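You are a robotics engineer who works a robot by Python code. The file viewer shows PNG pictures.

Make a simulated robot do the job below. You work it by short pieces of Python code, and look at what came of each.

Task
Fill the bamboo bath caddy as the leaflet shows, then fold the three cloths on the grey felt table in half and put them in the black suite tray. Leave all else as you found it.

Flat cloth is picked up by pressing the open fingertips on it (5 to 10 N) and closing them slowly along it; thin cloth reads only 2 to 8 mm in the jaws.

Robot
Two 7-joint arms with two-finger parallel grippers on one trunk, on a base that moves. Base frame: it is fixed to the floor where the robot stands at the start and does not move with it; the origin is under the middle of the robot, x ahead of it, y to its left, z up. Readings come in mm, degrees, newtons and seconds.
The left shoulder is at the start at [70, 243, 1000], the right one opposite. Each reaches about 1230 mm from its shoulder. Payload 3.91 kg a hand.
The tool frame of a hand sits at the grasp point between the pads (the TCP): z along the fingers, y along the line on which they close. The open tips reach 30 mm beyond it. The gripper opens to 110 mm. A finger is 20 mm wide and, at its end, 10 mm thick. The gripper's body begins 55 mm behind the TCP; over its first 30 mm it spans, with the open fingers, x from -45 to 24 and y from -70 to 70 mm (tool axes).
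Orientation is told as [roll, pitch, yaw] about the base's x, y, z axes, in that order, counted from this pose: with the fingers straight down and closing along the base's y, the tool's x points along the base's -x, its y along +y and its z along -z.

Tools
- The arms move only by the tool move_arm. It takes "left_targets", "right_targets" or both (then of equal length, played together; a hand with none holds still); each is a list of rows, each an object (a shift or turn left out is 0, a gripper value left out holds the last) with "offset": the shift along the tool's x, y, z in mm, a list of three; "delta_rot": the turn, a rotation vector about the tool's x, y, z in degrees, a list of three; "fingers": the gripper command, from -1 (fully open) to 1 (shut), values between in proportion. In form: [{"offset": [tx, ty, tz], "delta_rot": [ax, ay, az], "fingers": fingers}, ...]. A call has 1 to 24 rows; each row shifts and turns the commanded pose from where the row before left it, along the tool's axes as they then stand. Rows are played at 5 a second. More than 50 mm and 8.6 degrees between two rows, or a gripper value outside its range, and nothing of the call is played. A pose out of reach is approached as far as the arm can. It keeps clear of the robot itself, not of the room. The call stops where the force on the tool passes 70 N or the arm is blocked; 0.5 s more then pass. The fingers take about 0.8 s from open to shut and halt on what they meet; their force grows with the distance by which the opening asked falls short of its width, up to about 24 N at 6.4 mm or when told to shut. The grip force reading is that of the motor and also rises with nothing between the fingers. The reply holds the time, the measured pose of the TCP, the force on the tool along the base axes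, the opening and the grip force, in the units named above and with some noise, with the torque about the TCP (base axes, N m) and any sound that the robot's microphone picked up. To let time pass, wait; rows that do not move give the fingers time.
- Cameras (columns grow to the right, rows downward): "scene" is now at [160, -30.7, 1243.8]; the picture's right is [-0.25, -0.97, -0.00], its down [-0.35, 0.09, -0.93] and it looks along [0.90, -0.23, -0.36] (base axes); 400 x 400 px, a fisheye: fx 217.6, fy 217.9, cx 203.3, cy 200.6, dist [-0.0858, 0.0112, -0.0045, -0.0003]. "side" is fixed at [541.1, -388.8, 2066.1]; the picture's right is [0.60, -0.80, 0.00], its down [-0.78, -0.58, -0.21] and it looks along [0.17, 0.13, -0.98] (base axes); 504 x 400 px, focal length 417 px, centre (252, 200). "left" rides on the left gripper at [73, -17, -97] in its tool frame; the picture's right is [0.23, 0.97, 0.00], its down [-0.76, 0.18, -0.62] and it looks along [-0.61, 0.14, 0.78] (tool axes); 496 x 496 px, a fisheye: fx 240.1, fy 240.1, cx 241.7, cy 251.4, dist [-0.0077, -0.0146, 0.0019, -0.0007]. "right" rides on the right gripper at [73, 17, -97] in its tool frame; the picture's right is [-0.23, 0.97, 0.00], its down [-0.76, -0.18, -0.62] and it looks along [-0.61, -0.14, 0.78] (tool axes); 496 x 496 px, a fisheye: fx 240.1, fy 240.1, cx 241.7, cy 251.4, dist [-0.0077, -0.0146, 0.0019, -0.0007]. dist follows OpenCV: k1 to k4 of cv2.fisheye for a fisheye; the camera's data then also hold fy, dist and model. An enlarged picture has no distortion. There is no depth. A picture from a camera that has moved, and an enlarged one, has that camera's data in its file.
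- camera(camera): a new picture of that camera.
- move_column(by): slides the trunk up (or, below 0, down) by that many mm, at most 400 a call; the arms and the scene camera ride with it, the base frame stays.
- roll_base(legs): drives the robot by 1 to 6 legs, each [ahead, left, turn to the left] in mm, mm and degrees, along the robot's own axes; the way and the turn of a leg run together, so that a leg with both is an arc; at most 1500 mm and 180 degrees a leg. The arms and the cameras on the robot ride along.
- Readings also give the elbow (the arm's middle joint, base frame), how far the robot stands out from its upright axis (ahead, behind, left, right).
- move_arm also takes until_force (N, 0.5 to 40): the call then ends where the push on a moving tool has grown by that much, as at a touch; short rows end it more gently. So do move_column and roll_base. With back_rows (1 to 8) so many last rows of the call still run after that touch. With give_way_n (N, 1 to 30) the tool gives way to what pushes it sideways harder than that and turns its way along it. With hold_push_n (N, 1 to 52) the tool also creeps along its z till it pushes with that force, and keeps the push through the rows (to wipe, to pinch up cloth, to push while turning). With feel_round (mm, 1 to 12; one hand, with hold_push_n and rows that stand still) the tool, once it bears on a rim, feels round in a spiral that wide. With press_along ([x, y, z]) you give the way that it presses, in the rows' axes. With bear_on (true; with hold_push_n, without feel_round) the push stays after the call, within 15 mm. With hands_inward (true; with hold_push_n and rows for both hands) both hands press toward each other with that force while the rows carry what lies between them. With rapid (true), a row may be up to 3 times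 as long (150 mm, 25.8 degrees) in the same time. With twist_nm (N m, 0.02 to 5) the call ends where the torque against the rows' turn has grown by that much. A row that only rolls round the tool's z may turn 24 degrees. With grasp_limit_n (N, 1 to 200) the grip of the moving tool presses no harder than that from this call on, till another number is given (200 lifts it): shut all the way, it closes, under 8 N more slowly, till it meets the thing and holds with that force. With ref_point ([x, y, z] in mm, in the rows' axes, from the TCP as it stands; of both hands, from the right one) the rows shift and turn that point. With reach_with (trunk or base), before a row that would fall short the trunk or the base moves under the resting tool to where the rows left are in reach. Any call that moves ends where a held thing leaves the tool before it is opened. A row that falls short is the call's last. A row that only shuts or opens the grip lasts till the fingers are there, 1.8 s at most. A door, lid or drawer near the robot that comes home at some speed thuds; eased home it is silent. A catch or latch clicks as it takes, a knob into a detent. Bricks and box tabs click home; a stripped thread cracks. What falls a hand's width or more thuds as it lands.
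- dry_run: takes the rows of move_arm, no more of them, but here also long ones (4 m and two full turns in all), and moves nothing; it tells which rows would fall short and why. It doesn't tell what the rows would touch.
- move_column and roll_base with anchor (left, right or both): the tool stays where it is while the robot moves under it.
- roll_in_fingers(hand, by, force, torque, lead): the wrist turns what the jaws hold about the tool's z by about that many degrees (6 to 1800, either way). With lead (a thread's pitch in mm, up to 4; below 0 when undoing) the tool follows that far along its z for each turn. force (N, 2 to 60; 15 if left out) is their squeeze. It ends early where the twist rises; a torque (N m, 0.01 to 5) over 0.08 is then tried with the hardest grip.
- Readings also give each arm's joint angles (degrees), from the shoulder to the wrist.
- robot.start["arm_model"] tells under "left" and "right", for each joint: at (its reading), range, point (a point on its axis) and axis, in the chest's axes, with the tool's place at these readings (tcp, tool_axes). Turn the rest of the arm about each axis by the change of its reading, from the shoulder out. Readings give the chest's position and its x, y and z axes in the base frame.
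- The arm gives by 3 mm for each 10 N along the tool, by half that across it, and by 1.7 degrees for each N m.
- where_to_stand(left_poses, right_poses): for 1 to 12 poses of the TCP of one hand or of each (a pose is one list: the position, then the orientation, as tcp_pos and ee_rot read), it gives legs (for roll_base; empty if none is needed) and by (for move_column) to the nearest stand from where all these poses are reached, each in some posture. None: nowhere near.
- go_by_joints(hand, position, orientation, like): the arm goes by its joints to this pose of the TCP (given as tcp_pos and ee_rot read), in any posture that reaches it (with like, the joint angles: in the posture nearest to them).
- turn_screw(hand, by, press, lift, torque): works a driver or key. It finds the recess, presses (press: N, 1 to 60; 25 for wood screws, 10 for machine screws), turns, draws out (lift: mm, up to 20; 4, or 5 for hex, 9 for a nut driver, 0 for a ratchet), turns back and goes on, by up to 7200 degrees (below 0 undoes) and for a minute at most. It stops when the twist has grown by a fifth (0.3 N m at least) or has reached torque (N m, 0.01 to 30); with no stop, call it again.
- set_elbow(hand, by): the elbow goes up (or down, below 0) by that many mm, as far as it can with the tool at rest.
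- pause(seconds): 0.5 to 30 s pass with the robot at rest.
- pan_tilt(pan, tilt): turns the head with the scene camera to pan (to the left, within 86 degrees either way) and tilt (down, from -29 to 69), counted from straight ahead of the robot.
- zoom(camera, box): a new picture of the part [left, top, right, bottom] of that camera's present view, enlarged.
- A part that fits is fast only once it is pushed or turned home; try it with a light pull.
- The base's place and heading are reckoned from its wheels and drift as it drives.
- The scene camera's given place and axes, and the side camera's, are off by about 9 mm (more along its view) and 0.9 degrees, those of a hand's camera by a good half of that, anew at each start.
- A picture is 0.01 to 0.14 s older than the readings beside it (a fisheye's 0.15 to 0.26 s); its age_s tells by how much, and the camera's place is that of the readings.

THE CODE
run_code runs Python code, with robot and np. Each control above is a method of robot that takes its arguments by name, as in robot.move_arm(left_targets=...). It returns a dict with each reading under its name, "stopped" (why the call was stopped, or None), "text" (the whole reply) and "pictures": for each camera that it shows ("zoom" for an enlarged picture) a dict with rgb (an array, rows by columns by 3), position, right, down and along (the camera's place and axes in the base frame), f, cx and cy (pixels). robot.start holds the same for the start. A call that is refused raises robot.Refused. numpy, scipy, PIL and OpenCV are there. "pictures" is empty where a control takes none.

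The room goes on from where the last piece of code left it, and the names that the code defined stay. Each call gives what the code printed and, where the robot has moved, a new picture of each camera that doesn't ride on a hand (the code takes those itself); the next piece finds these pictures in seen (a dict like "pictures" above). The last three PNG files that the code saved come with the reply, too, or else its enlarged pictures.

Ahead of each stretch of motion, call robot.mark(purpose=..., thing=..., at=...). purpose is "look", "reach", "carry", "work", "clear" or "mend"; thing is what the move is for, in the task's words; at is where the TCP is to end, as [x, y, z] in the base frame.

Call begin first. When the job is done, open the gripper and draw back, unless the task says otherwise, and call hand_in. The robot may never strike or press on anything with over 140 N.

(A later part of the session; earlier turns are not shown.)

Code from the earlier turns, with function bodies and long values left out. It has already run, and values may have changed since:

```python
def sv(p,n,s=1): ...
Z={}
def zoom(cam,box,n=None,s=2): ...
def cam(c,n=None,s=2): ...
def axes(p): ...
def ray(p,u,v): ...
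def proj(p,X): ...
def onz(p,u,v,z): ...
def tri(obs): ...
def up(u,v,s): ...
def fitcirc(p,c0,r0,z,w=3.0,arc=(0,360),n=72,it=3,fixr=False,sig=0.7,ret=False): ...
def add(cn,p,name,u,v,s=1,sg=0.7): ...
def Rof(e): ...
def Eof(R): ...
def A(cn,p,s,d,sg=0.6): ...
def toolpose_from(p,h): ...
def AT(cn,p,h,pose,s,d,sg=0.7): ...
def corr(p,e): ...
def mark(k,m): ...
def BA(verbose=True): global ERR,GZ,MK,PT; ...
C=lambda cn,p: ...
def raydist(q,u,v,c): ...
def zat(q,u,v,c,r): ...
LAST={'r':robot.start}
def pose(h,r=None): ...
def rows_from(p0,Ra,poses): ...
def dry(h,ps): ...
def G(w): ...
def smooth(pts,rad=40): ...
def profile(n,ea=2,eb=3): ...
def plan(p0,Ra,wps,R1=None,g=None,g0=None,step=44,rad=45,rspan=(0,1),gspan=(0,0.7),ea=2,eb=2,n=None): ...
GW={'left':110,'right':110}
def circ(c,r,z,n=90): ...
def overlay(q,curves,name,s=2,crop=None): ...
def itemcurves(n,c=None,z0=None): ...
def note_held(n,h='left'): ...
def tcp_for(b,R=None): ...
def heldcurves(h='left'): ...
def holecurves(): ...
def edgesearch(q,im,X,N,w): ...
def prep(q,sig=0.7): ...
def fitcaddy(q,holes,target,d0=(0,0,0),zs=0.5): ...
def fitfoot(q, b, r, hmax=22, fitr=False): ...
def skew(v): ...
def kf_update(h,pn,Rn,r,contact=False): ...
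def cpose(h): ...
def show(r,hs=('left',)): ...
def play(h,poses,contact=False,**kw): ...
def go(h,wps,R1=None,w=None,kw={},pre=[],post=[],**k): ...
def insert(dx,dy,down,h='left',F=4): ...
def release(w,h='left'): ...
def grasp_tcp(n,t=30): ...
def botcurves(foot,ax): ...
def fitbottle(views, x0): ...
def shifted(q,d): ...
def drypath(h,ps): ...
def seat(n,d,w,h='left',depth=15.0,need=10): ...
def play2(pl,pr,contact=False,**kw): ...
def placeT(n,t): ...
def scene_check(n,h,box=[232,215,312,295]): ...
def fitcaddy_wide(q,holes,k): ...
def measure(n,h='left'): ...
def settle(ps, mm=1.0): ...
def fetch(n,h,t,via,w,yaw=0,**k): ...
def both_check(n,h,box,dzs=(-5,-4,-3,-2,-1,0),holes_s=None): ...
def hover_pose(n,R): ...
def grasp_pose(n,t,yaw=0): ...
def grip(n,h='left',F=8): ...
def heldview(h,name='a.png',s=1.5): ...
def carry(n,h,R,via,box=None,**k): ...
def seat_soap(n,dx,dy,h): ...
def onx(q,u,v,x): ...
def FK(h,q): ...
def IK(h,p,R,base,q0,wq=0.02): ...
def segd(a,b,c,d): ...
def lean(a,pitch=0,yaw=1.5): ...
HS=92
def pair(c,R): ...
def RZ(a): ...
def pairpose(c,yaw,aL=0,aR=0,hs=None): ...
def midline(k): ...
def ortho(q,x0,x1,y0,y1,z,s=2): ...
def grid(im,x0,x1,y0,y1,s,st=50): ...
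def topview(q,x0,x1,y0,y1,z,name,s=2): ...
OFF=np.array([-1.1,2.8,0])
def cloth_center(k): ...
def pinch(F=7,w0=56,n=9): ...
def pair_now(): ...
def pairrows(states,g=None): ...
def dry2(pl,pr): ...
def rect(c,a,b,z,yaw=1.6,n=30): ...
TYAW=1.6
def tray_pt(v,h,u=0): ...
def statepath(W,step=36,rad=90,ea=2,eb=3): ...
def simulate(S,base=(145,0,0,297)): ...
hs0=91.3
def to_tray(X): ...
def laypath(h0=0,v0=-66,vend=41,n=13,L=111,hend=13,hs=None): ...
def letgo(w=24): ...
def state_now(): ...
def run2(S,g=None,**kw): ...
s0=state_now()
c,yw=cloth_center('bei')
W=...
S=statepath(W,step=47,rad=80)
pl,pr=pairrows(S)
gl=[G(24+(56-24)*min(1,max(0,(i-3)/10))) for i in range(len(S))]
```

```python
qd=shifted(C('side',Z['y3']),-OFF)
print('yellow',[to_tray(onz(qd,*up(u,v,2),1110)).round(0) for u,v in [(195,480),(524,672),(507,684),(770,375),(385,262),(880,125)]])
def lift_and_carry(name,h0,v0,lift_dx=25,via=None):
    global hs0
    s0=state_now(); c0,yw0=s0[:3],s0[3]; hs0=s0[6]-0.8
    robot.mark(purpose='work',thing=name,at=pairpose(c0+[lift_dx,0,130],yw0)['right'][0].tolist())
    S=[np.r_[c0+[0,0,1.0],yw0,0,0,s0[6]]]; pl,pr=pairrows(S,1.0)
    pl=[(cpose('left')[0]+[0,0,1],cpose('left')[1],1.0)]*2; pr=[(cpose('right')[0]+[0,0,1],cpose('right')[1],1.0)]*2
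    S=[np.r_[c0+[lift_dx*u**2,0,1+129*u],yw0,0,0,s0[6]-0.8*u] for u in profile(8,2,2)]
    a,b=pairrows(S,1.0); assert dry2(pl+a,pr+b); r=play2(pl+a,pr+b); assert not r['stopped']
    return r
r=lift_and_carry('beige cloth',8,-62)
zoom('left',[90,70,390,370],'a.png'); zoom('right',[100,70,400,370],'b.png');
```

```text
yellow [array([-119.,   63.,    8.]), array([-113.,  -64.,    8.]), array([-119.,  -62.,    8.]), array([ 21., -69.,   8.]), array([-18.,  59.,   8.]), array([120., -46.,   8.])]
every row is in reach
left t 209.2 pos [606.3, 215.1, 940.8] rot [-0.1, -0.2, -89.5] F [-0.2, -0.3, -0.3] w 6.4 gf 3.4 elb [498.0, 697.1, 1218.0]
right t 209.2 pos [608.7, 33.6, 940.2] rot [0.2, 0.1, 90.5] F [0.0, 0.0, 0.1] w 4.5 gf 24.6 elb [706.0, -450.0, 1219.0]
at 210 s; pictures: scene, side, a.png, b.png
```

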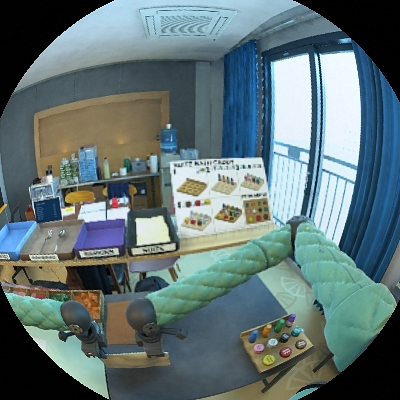

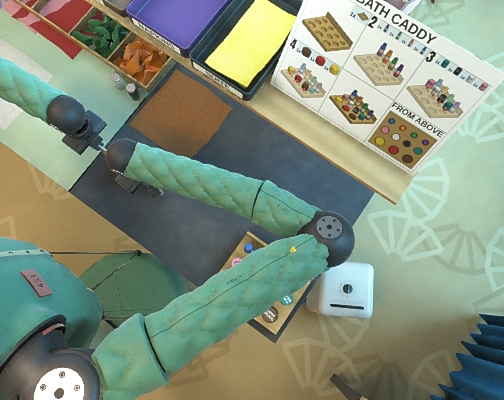

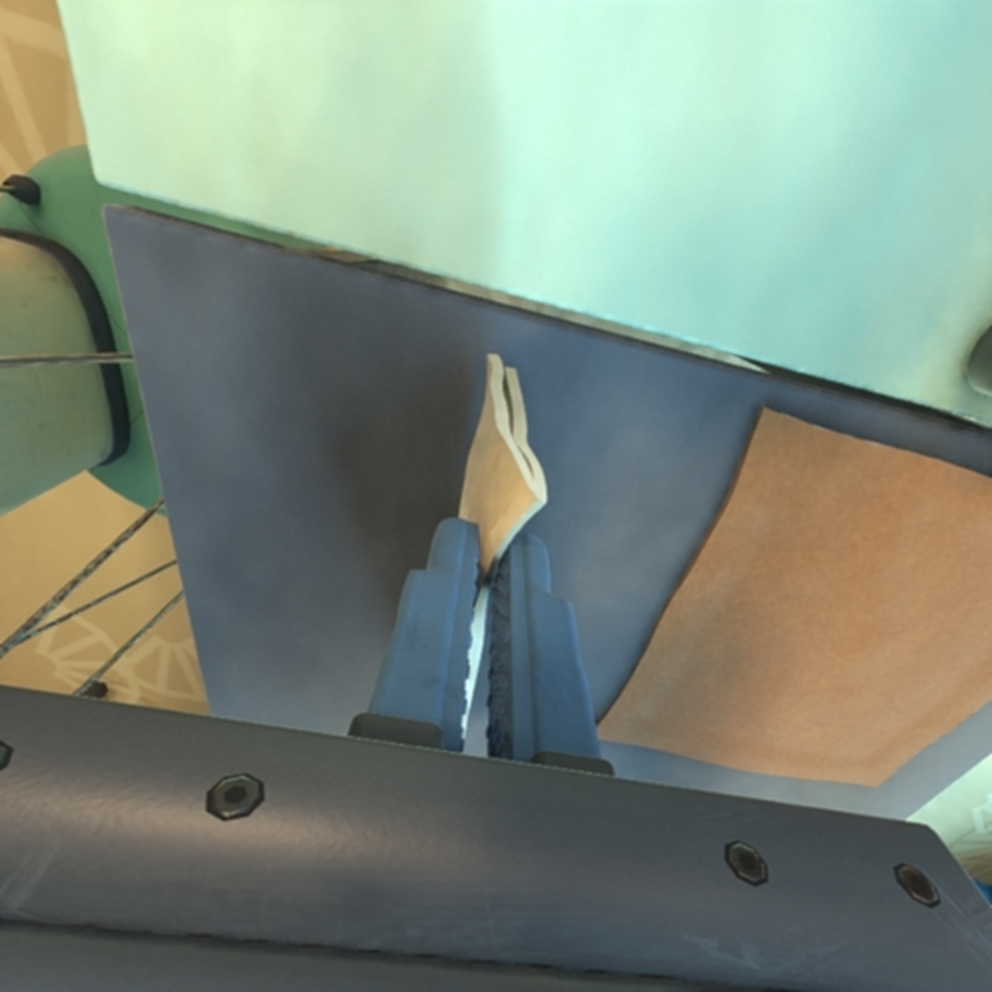

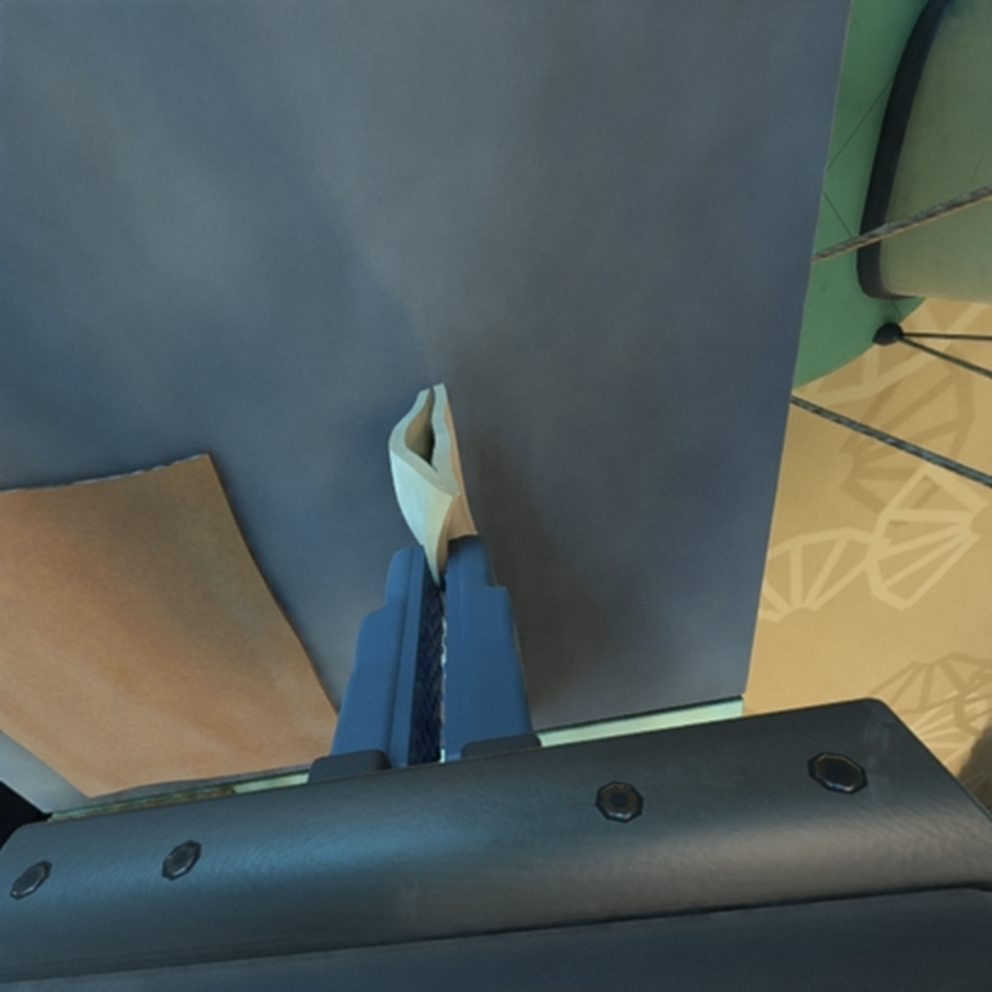

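```python
r=robot.move_arm(left_targets=[{'fingers':1.0},{'fingers':1.0}],grasp_limit_n=200); LAST['r']=r; show(r,('left','right'))
```

```text
left t 211.7 pos [606.1, 215.2, 940.5] rot [-0.1, -0.2, -89.5] F [-0.3, -0.1, -0.3] w 6.4 gf 3.3 elb [498.0, 697.1, 1218.0]
right t 211.7 pos [608.6, 33.8, 940.1] rot [0.2, 0.1, 90.5] F [-0.2, -0.1, -0.2] w 4.5 gf 24.1 elb [706.0, -450.0, 1218.0]
at 212 s; pictures: scene, side
```

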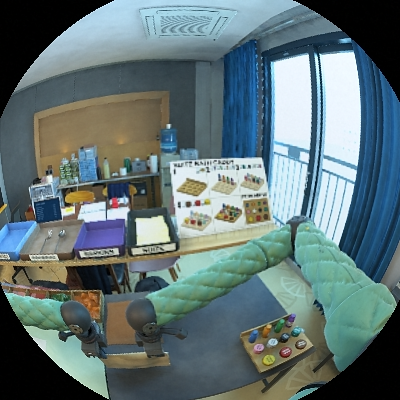

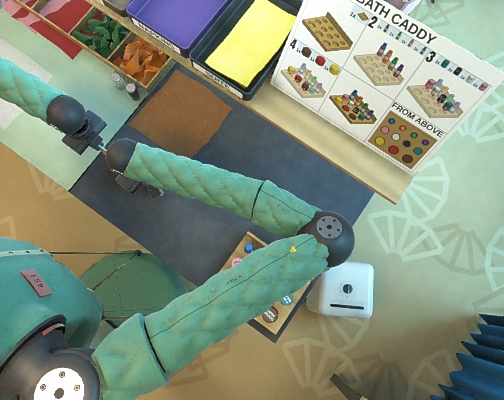

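```python
def to_tray_start(name,h0,v0,W1):
    global hs0
    s0=state_now(); hs0=min(s0[6],90.3)
    W=[s0]+[list(w)+[hs0] for w in W1]+[np.r_[tray_pt(-22,198+h0*0.5),TYAW,32,2,hs0],np.r_[tray_pt(v0,123+h0),TYAW,35,5,hs0]]
    S=statepath(W,step=42,rad=100); print(len(S),'worst rim clearance',min(s[2]-115-1144 for s in S if 885<s[0]+124*np.cos(np.radians(s[3])) and s[0]<1030)); simulate(S)
    robot.mark(purpose='carry',thing=name,at=pairpose(tray_pt(42,13+h0),TYAW,18,12)['right'][0].tolist())
    return run2(S)
r=to_tray_start('beige cloth',8,-59,[[695,75,1070,62,3,0],[750,10,1305,22,14,0]])
Z['y1']=zoom('left',[90,70,390,370],'a.png'); Z['y2']=zoom('right',[100,70,400,370],'b.png'); Z['y3']=zoom('scene',[100,165,210,275],'c.png',2.5);
```

```text
24 worst rim clearance 24.89757265256503
[(4, 14, 181), (7, 12, 181), (12, 12, 181), (16, 12, 181), (21, 13, 182), (25, 15, 185), (25, 20, 189), (26, 18, 194), (28, 17, 201), (29, 16, 206), (31, 17, 206), (34, 17, 204), (35, 17, 204)] [104.  30. -93.  91. 100. -98.  60.]
every row is in reach
left t 217.7 pos [1136.9, -50.9, 1257.7] rot [34.9, 0.0, -178.1] F [-1.5, 0.1, 0.4] w 4.2 gf 23.9 elb [740.0, 364.0, 1299.0]
right t 217.7 pos [956.6, -69.8, 1263.2] rot [-4.9, -0.1, 1.7] F [1.2, -0.1, 0.1] w 4.5 gf 23.6 elb [685.0, -481.0, 1410.0]
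[89.1, 16.6, -71.6, 61.5, 104.1, -79.6, -133.8] [103.7, 30.2, -91.0, 93.3, 99.1, -99.1, 61.6]
at 218 s; pictures: scene, side, a.png, b.png, c.png
```

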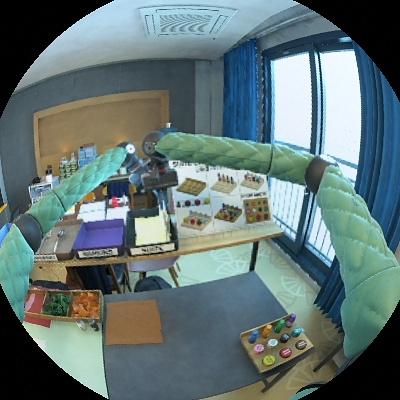

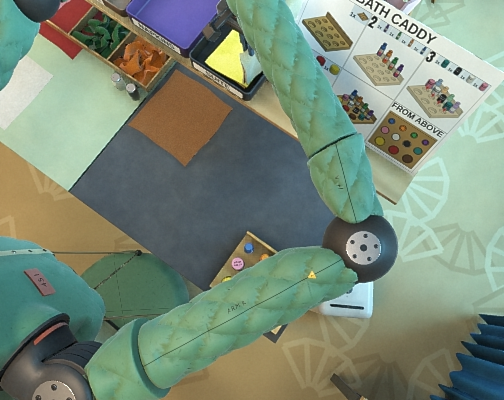

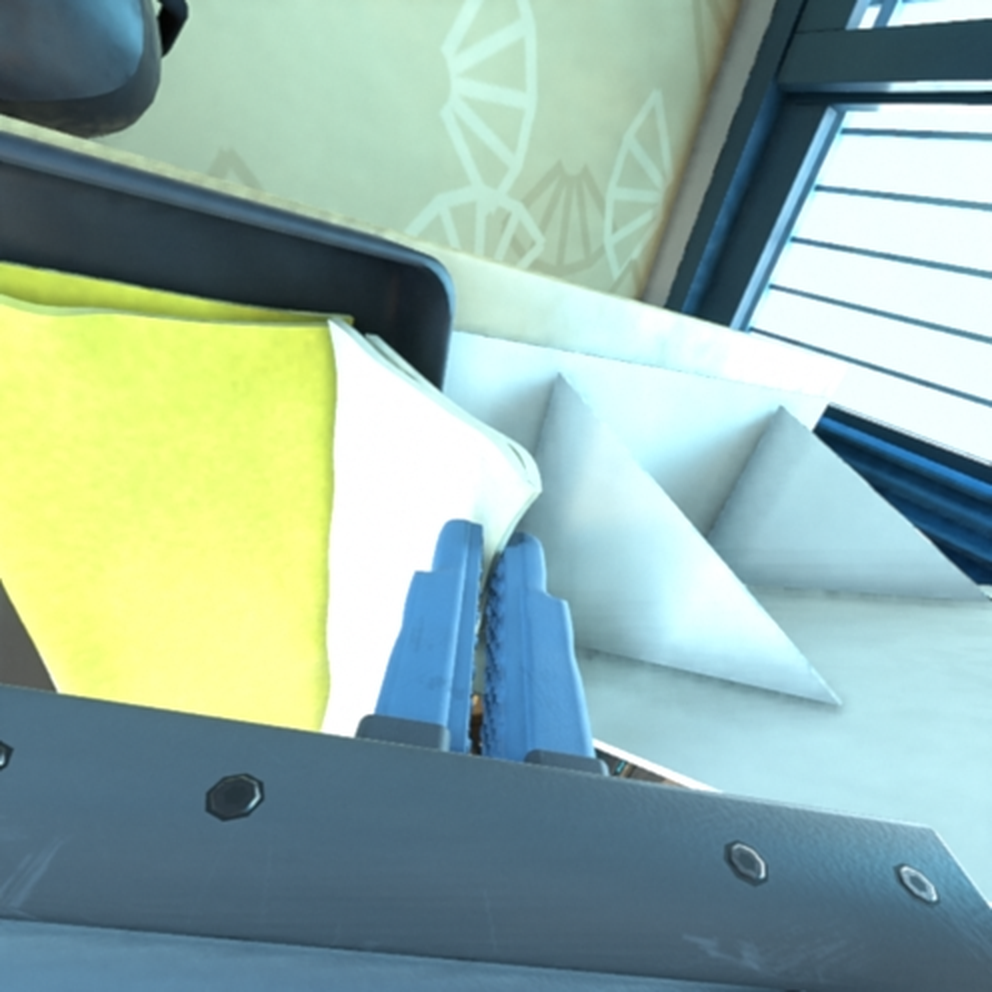

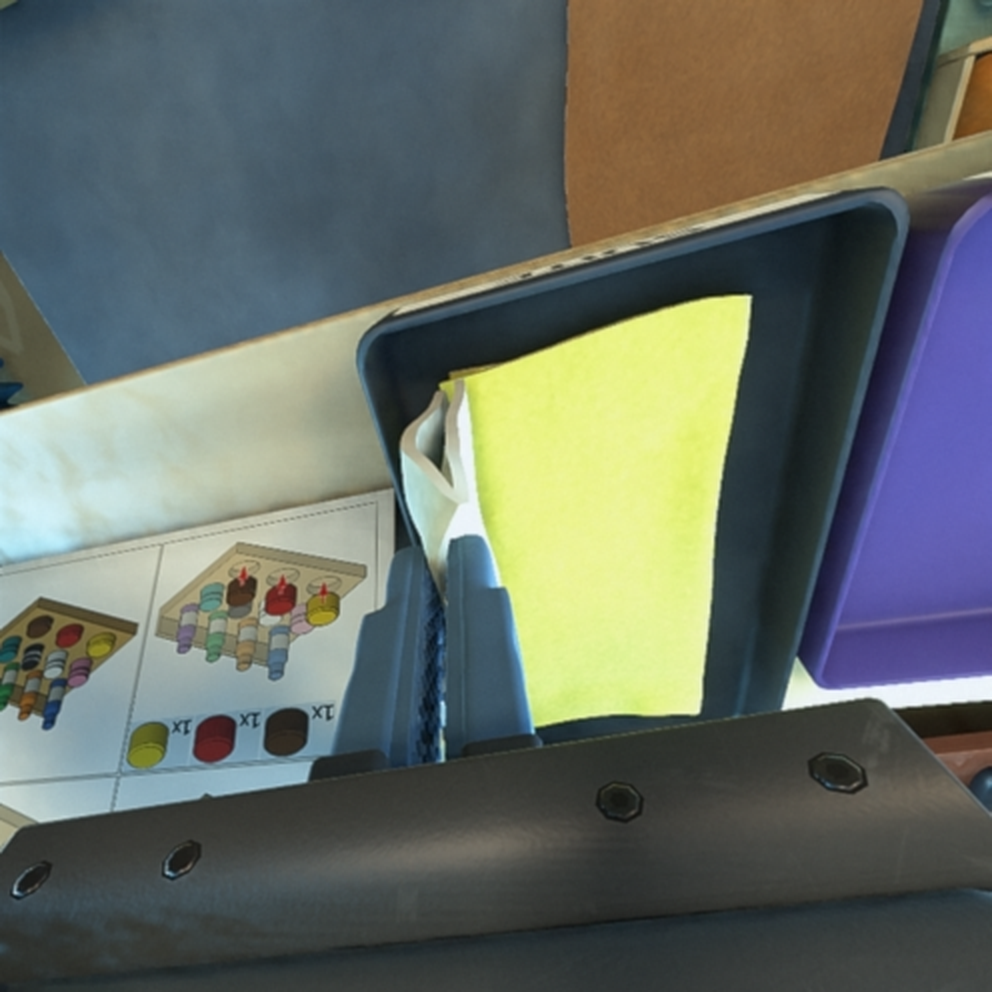

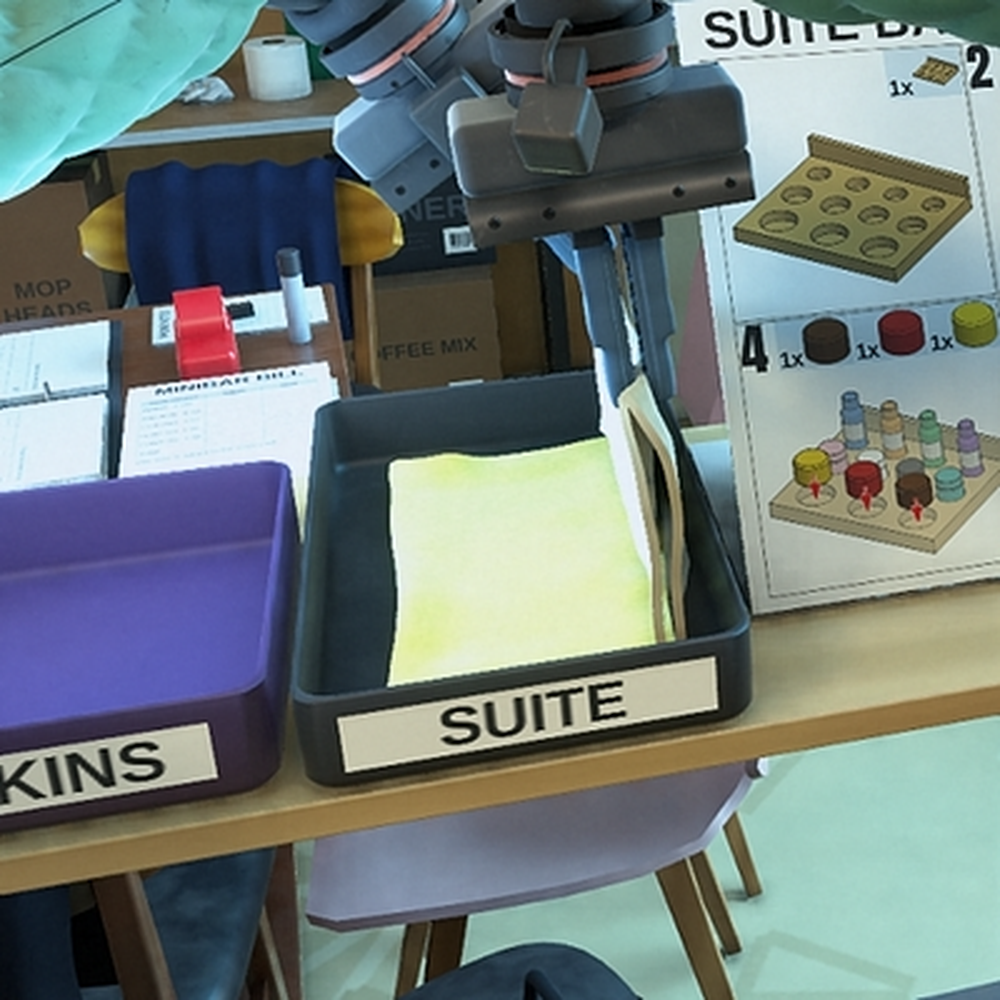

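```python
def laypath(h0=0,v0=-66,vend=41,n=13,L=111,hend=13,hs=None):
    K=np.array([(0,121),(2,114),(10,106),(22,97),(38,86),(53,74),(67,61),(80,48),(91,35),(100,24),(105,16),(107,13)],float)
    K[:,0]=v0+K[:,0]*(vend-v0)/107; K[:,1]=h0+hend+(K[:,1]-13)*(L-hend)/98
    s=np.r_[0,np.cumsum(np.linalg.norm(np.diff(K,axis=0),axis=1))]; S=[]
    for u in profile(n,2,3):
        v=np.interp(u*s[-1],s,K[:,0]); h=np.interp(u*s[-1],s,K[:,1])
        S.append(np.r_[tray_pt(v,h,-1.5*u),TYAW,35+(18-35)*u,5+(12-5)*u,hs or hs0])
    return S
r=run2(laypath(8,-59,46))
Z['y1']=zoom('left',[90,70,390,370],'a.png'); Z['y2']=zoom('right',[100,70,400,370],'b.png'); Z['y3']=zoom('scene',[105,175,205,275],'c.png',2.5);
```

```text
every row is in reach
left t 221.6 pos [1133.1, 48.0, 1151.9] rot [18.1, -0.1, -178.4] F [-0.8, -0.6, 2.0] w 4.5 gf 24.4 elb [726.0, 415.0, 1285.0]
right t 221.6 pos [953.0, 37.9, 1152.1] rot [-12.2, 0.1, 1.5] F [0.7, 0.5, 1.5] w 4.5 gf 23.8 elb [731.0, -379.0, 1375.0]
[88.1, 22.3, -80.4, 65.5, 97.2, -84.2, -135.6] [99.2, 18.6, -96.8, 89.3, 93.7, -97.4, 68.4]
at 222 s; pictures: scene, side, a.png, b.png, c.png
```

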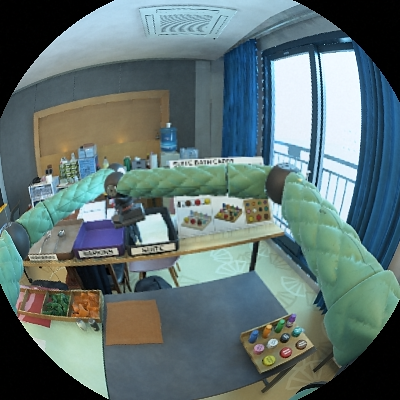

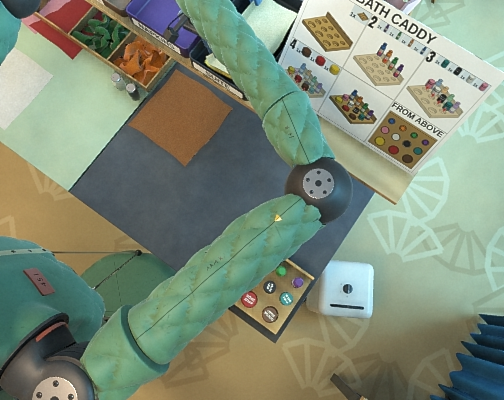

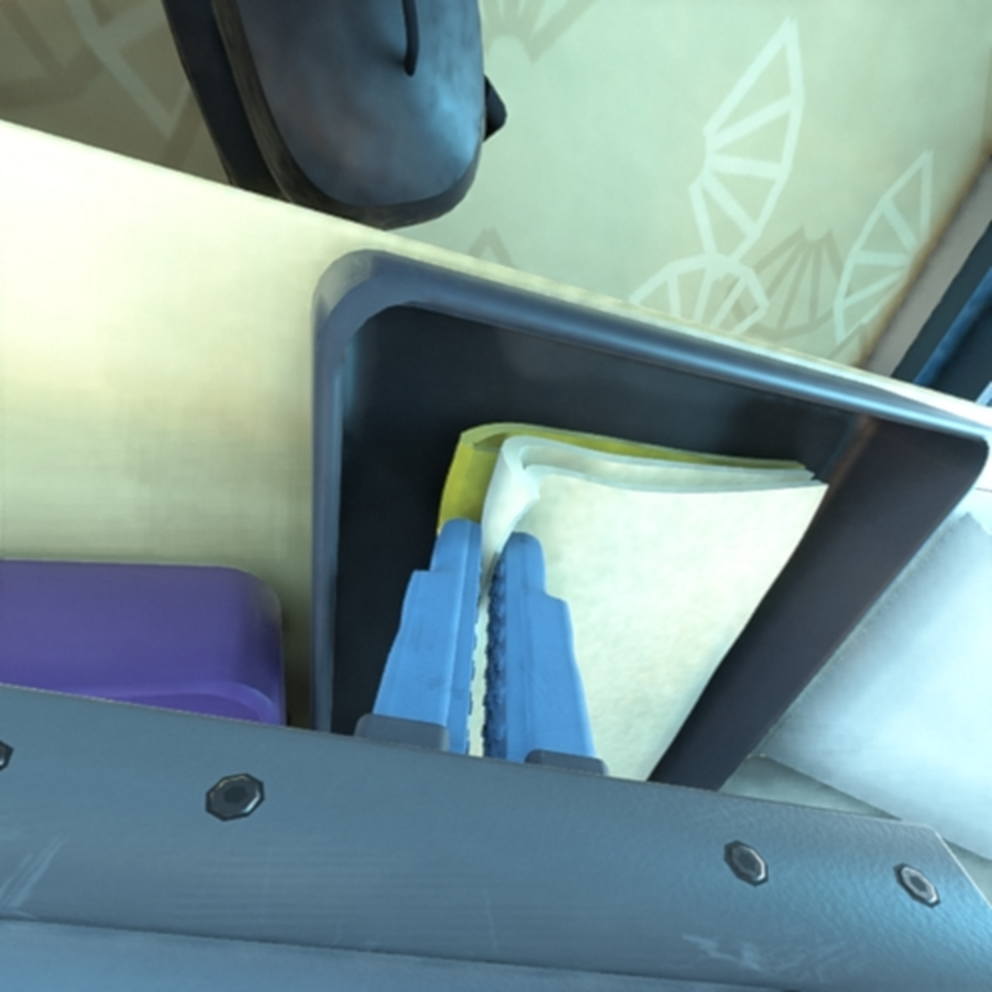

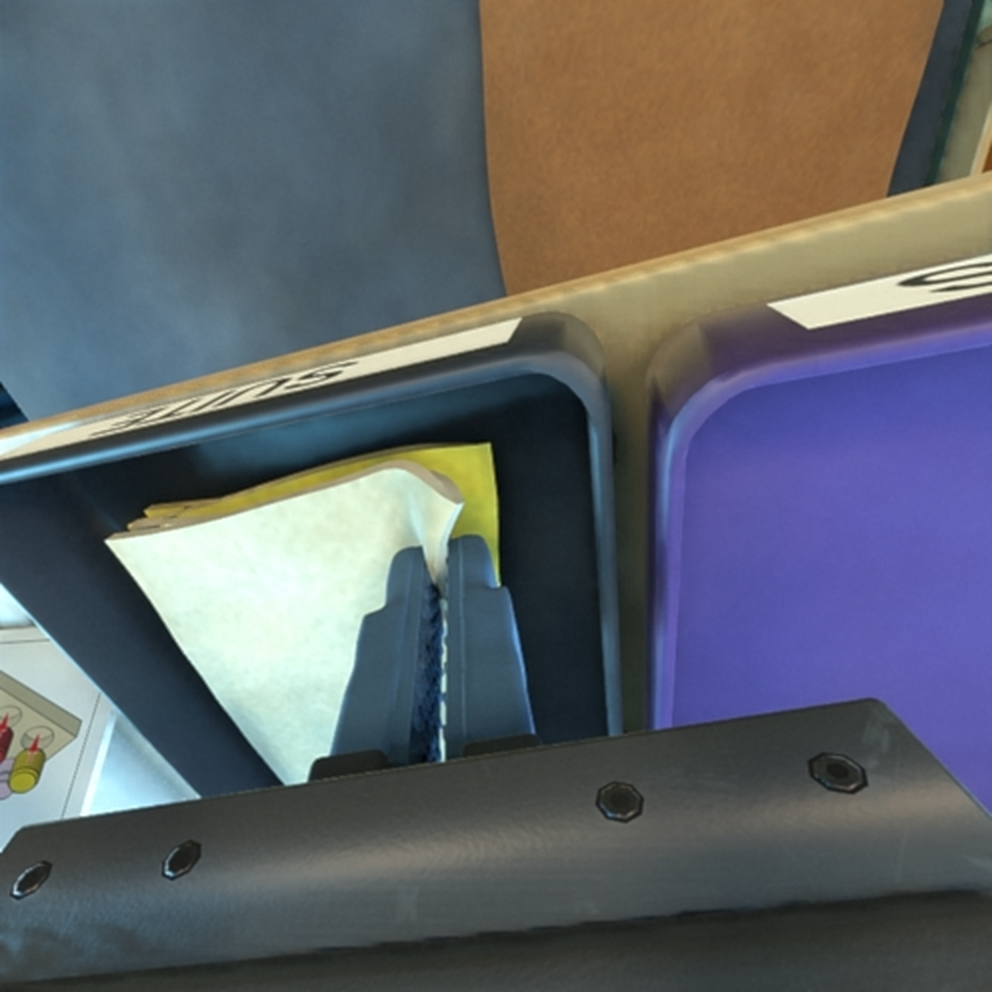

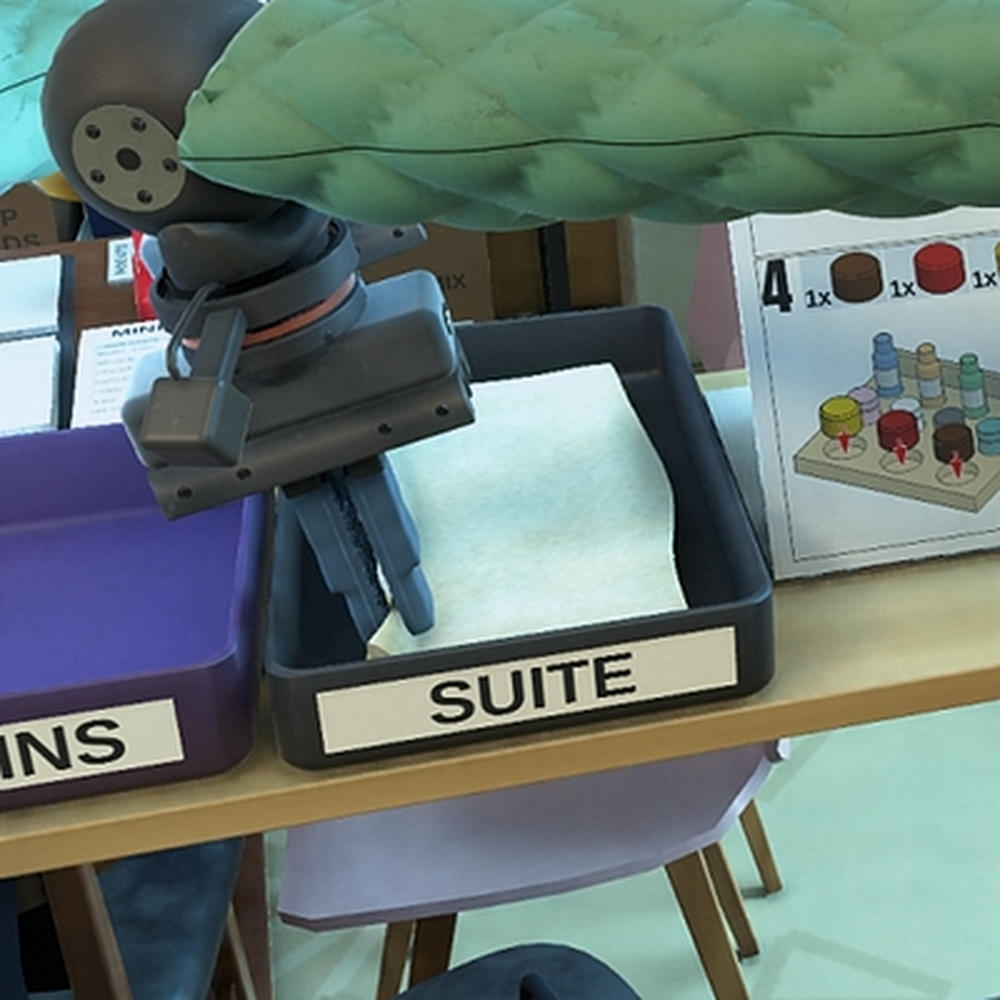

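```python
def letgo(w=24,ease=3):
    o=[]
    for h in ('left','right'):
        p,R=cpose(h); o.append([(p-ease*R[:,2],R,None),(p-ease*R[:,2],R,G(w))]+[(p-d*R[:,2],R,G(w)) for d in (9,21,36,49,55)])
    GW.update(left=w,right=w); return play2(*o)
robot.mark(purpose='clear',thing='beige cloth',at=(cpose('right')[0]-55*cpose('right')[1][:,2]).tolist())
r=letgo()
Z['y1']=zoom('left',[90,70,390,370],'a.png'); Z['y2']=zoom('right',[100,70,400,370],'b.png')
zs_=zoom('side',[95,45,240,175]); topview(shifted(C('side',zs_),-OFF),690,1020,-30,400,785,'c.png',2.2)
qs=C('scene',zoom('scene',[60,270,150,350])); qd=shifted(C('side',zs_),-OFF)
Z['shk']=(qs,qd)
```

```text
left t 224.3 pos [1132.7, 63.3, 1203.1] rot [18.2, -0.1, -178.4] F [-0.2, 0.0, 0.0] w 24.3 gf 0.2 elb [723.0, 422.0, 1311.0]
right t 224.3 pos [952.8, 49.2, 1205.2] rot [-12.3, 0.1, 1.5] F [0.0, 0.0, 0.3] w 23.4 gf 0.1 elb [728.0, -368.0, 1403.0]
at 224 s; pictures: scene, side, a.png, b.png, c.png
```

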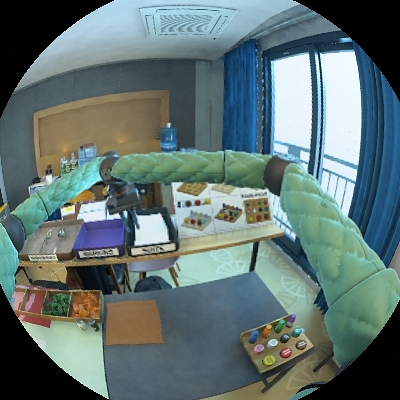

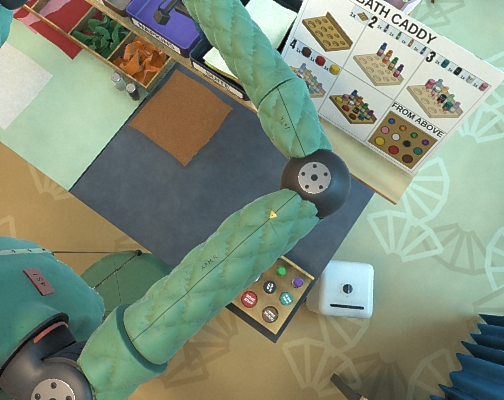

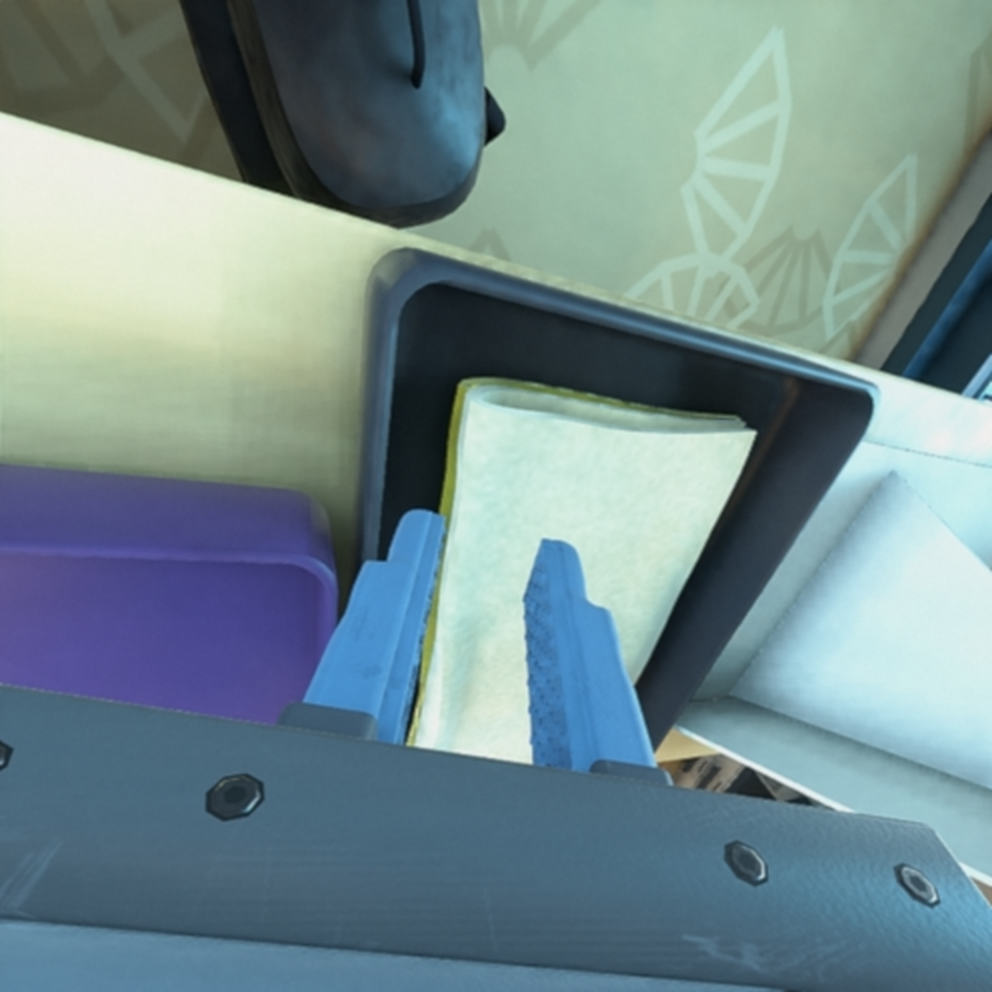

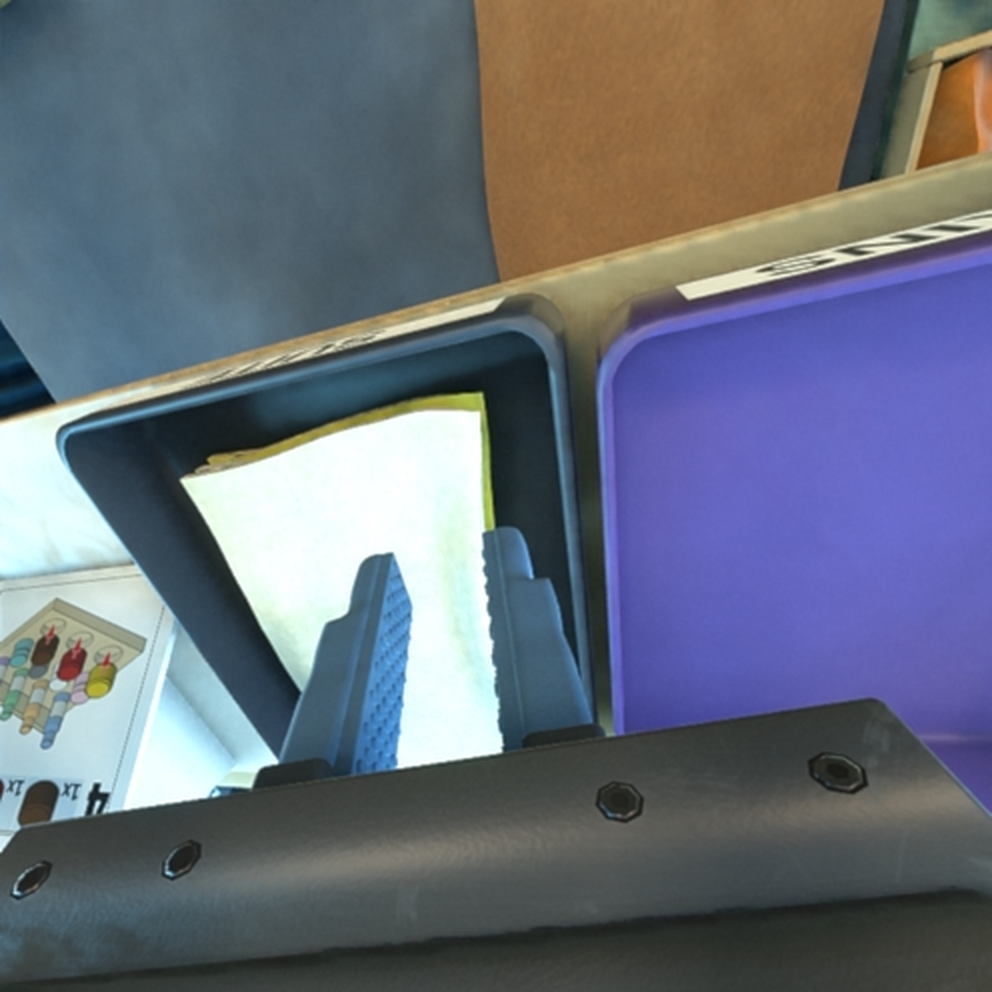

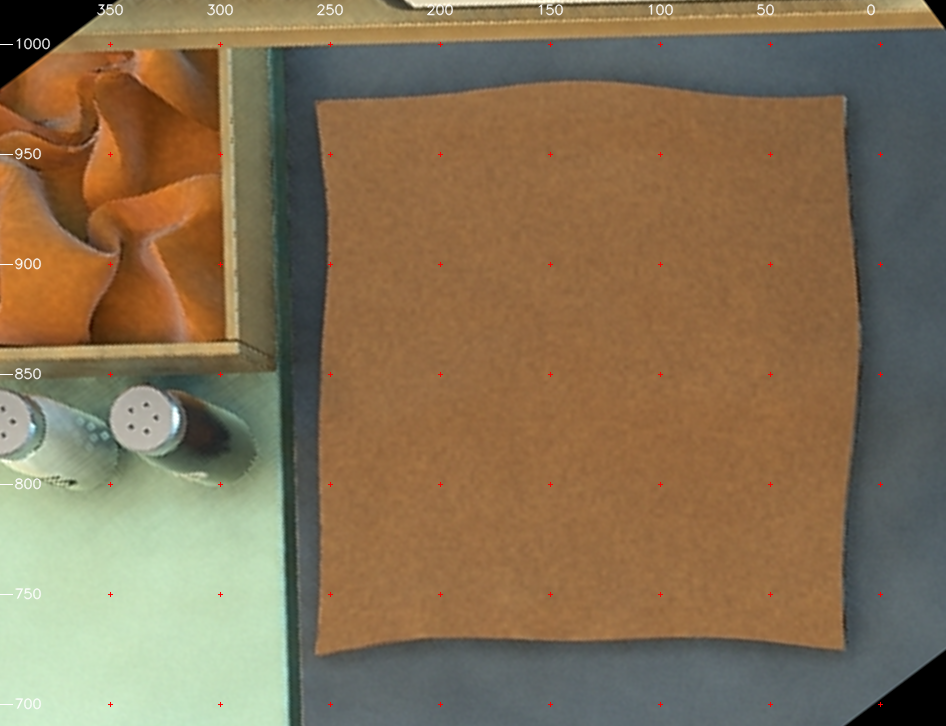

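```python
def shelf_clear(S):
    m=1e9
    for s in S:
        P=pairpose(s[:3],*s[3:])
        for h,(p,R) in P.items():
            pts=[(p-190*R[:,2],47)]+[(p+R@[x,y,z],3) for x in(-55,26) for y in(-72,72) for z in(-55,-120)]+[(p+R@[80,17 if h=='right' else -17,-105],28),(p+30*R[:,2],25),(p-140*R[:,2],45)]
            for c_,r_ in pts:
                d=np.hypot(max(0,894-c_[0]),max(0,1082-c_[2],c_[2]-1145))-r_; m=min(m,d)
    return m
s0=state_now(); c,yw=cloth_center('brn'); print(s0,c,yw)
W=[s0,[1020,49,1200,2,15,6,HS],[740,70,1200,25,3,0,HS],[730,120,960,78,0,0,HS],[775,c[1],835,yw,0,0,HS],np.r_[c[:2],812,yw,0,0,HS],np.r_[c,yw,0,0,HS]]
S=statepath(W,step=48,rad=70); print(len(S),'clear',shelf_clear(S[2:])); simulate(S)
print([s[:4].round(0).astype(int).tolist() for s in S])
pl,pr=pairrows(S); dry2(pl[:24],pr[:24])
```

```text
[1042.9   48.8 1175.8    3.6   18.    12.    90.2] [852.2 132.3 788. ] 90.19762968715077
31 clear 26.708663173888397
[(28, 17, 139), (25, 19, 154), (24, 21, 165), (23, 22, 175), (22, 23, 183), (21, 22, 185), (22, 17, 184), (24, 16, 184), (23, 17, 184), (20, 20, 184), (20, 24, 184), (22, 28, 184), (26, 34, 184), (32, 41, 184), (39, 41, 184), (40, 41, 184), (40, 41, 184)] [  78.   22. -106.   96.   76.  -71.  -13.]
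[[1038, 49, 1181, 3], [1023, 49, 1190, 2], [998, 51, 1197, 2], [971, 53, 1199, 3], [945, 55, 1200, 4], [918, 57, 1200, 6], [891, 59, 1200, 9], [865, 61, 1200, 11], [838, 63, 1200, 14], [812, 65, 1200, 18], [786, 67, 1197, 21], [762, 71, 1187, 24], [745, 76, 1167, 28], [738, 82, 1142, 33], [737, 87, 1116, 40], [735, 93, 1090, 47], [734, 98, 1064, 55], [733, 104, 1038, 62], [733, 109, 1012, 68], [734, 114, 986, 74], [737, 118, 960, 78], [742, 122, 934, 82], [749, 125, 908, 85], [758, 128, 883, 88], [770, 130, 860, 90], [787, 131, 839, 90], [809, 132, 825, 90], [834, 132, 816, 90], [849, 132, 804, 90], [852, 132, 792, 90], [852, 132, 788, 90]]
every row is in reach
at 224 s; pictures: scene, side
```

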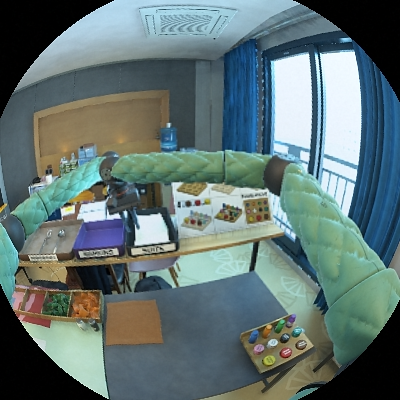

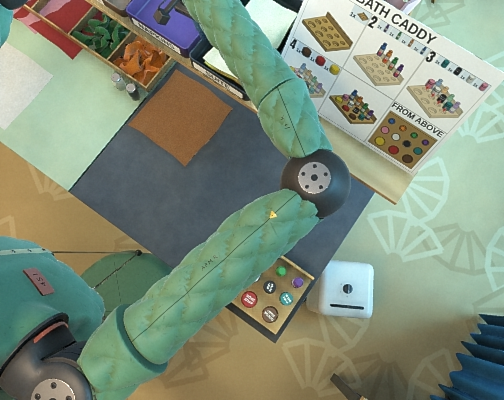

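```python
W=[s0,[1020,49,1200,5,15,6,HS],[745,70,1200,37,3,0,HS],[735,120,960,73,0,0,HS],[775,c[1],835,yw-2,0,0,HS],np.r_[c[:2],812,yw,0,0,HS],np.r_[c,yw,0,0,HS]]
S=statepath(W,step=47,rad=70); print(len(S),'clear',shelf_clear(S[2:])); simulate(S)
assert len(S)<=24 and shelf_clear(S[2:])>22
gl=[G(24+(56-24)*min(1,max(0,(i-3)/10))) for i in range(len(S))]
robot.mark(purpose='reach',thing='brown cloth',at=pairpose(c,yw)['right'][0].tolist())
r=run2(S,gl); GW.update(left=56,right=56)
assert all(np.linalg.norm(pose(h)[0]-pairpose(c,yw)[h][0])<3.5 for h in ('left','right'))
robot.mark(purpose='work',thing='brown cloth',at=(pairpose(c,yw)['right'][0]-[0,0,4]).tolist())
r=pinch(n=7)
Z['y1']=zoom('left',[90,70,390,370],'a.png'); Z['y2']=zoom('right',[100,70,400,370],'b.png'); Z['y3']=zoom('side',[180,0,310,103],'c.png',2);
```

```text
21 clear 25.858844735099723
[(28, 17, 145), (25, 20, 169), (23, 22, 183), (21, 22, 185), (22, 17, 184), (23, 18, 184), (21, 21, 184), (23, 27, 184), (28, 36, 184), (37, 41, 184), (40, 41, 184), (40, 41, 184)] [  77.   22. -106.   96.   76.  -71.  -13.]
every row is in reach
left t 229.5 pos [853.0, 224.3, 818.0] rot [-0.2, 0.0, -89.6] F [-0.1, -0.1, 0.1] w 55.7 gf 0.0 elb [582.0, 620.0, 1173.0]
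right t 229.5 pos [852.7, 40.2, 817.9] rot [-0.1, 0.0, 89.9] F [0.2, 0.0, 0.3] w 55.4 gf 0.1 elb [711.0, -418.0, 1175.0]
[72.4, 47.9, -98.2, 105.3, 72.0, -72.9, -28.6] [77.5, 22.8, -104.7, 97.3, 74.7, -72.2, -11.4]
left t 233.4 pos [853.4, 224.0, 814.0] rot [0.1, 0.1, -89.6] F [-1.5, 0.0, 2.3] w 6.7 gf 4.1 elb [582.0, 619.0, 1170.0]
right t 233.4 pos [852.7, 40.9, 813.8] rot [0.2, 0.1, 90.3] F [0.0, -0.5, 2.3] w 11.8 gf 0.1 elb [710.0, -416.0, 1172.0]
['stopped in row 7 (right hand): the held thing left the tool; the commanded pose is now the measured one']
at 234 s; pictures: scene, side, a.png, b.png, c.png
```

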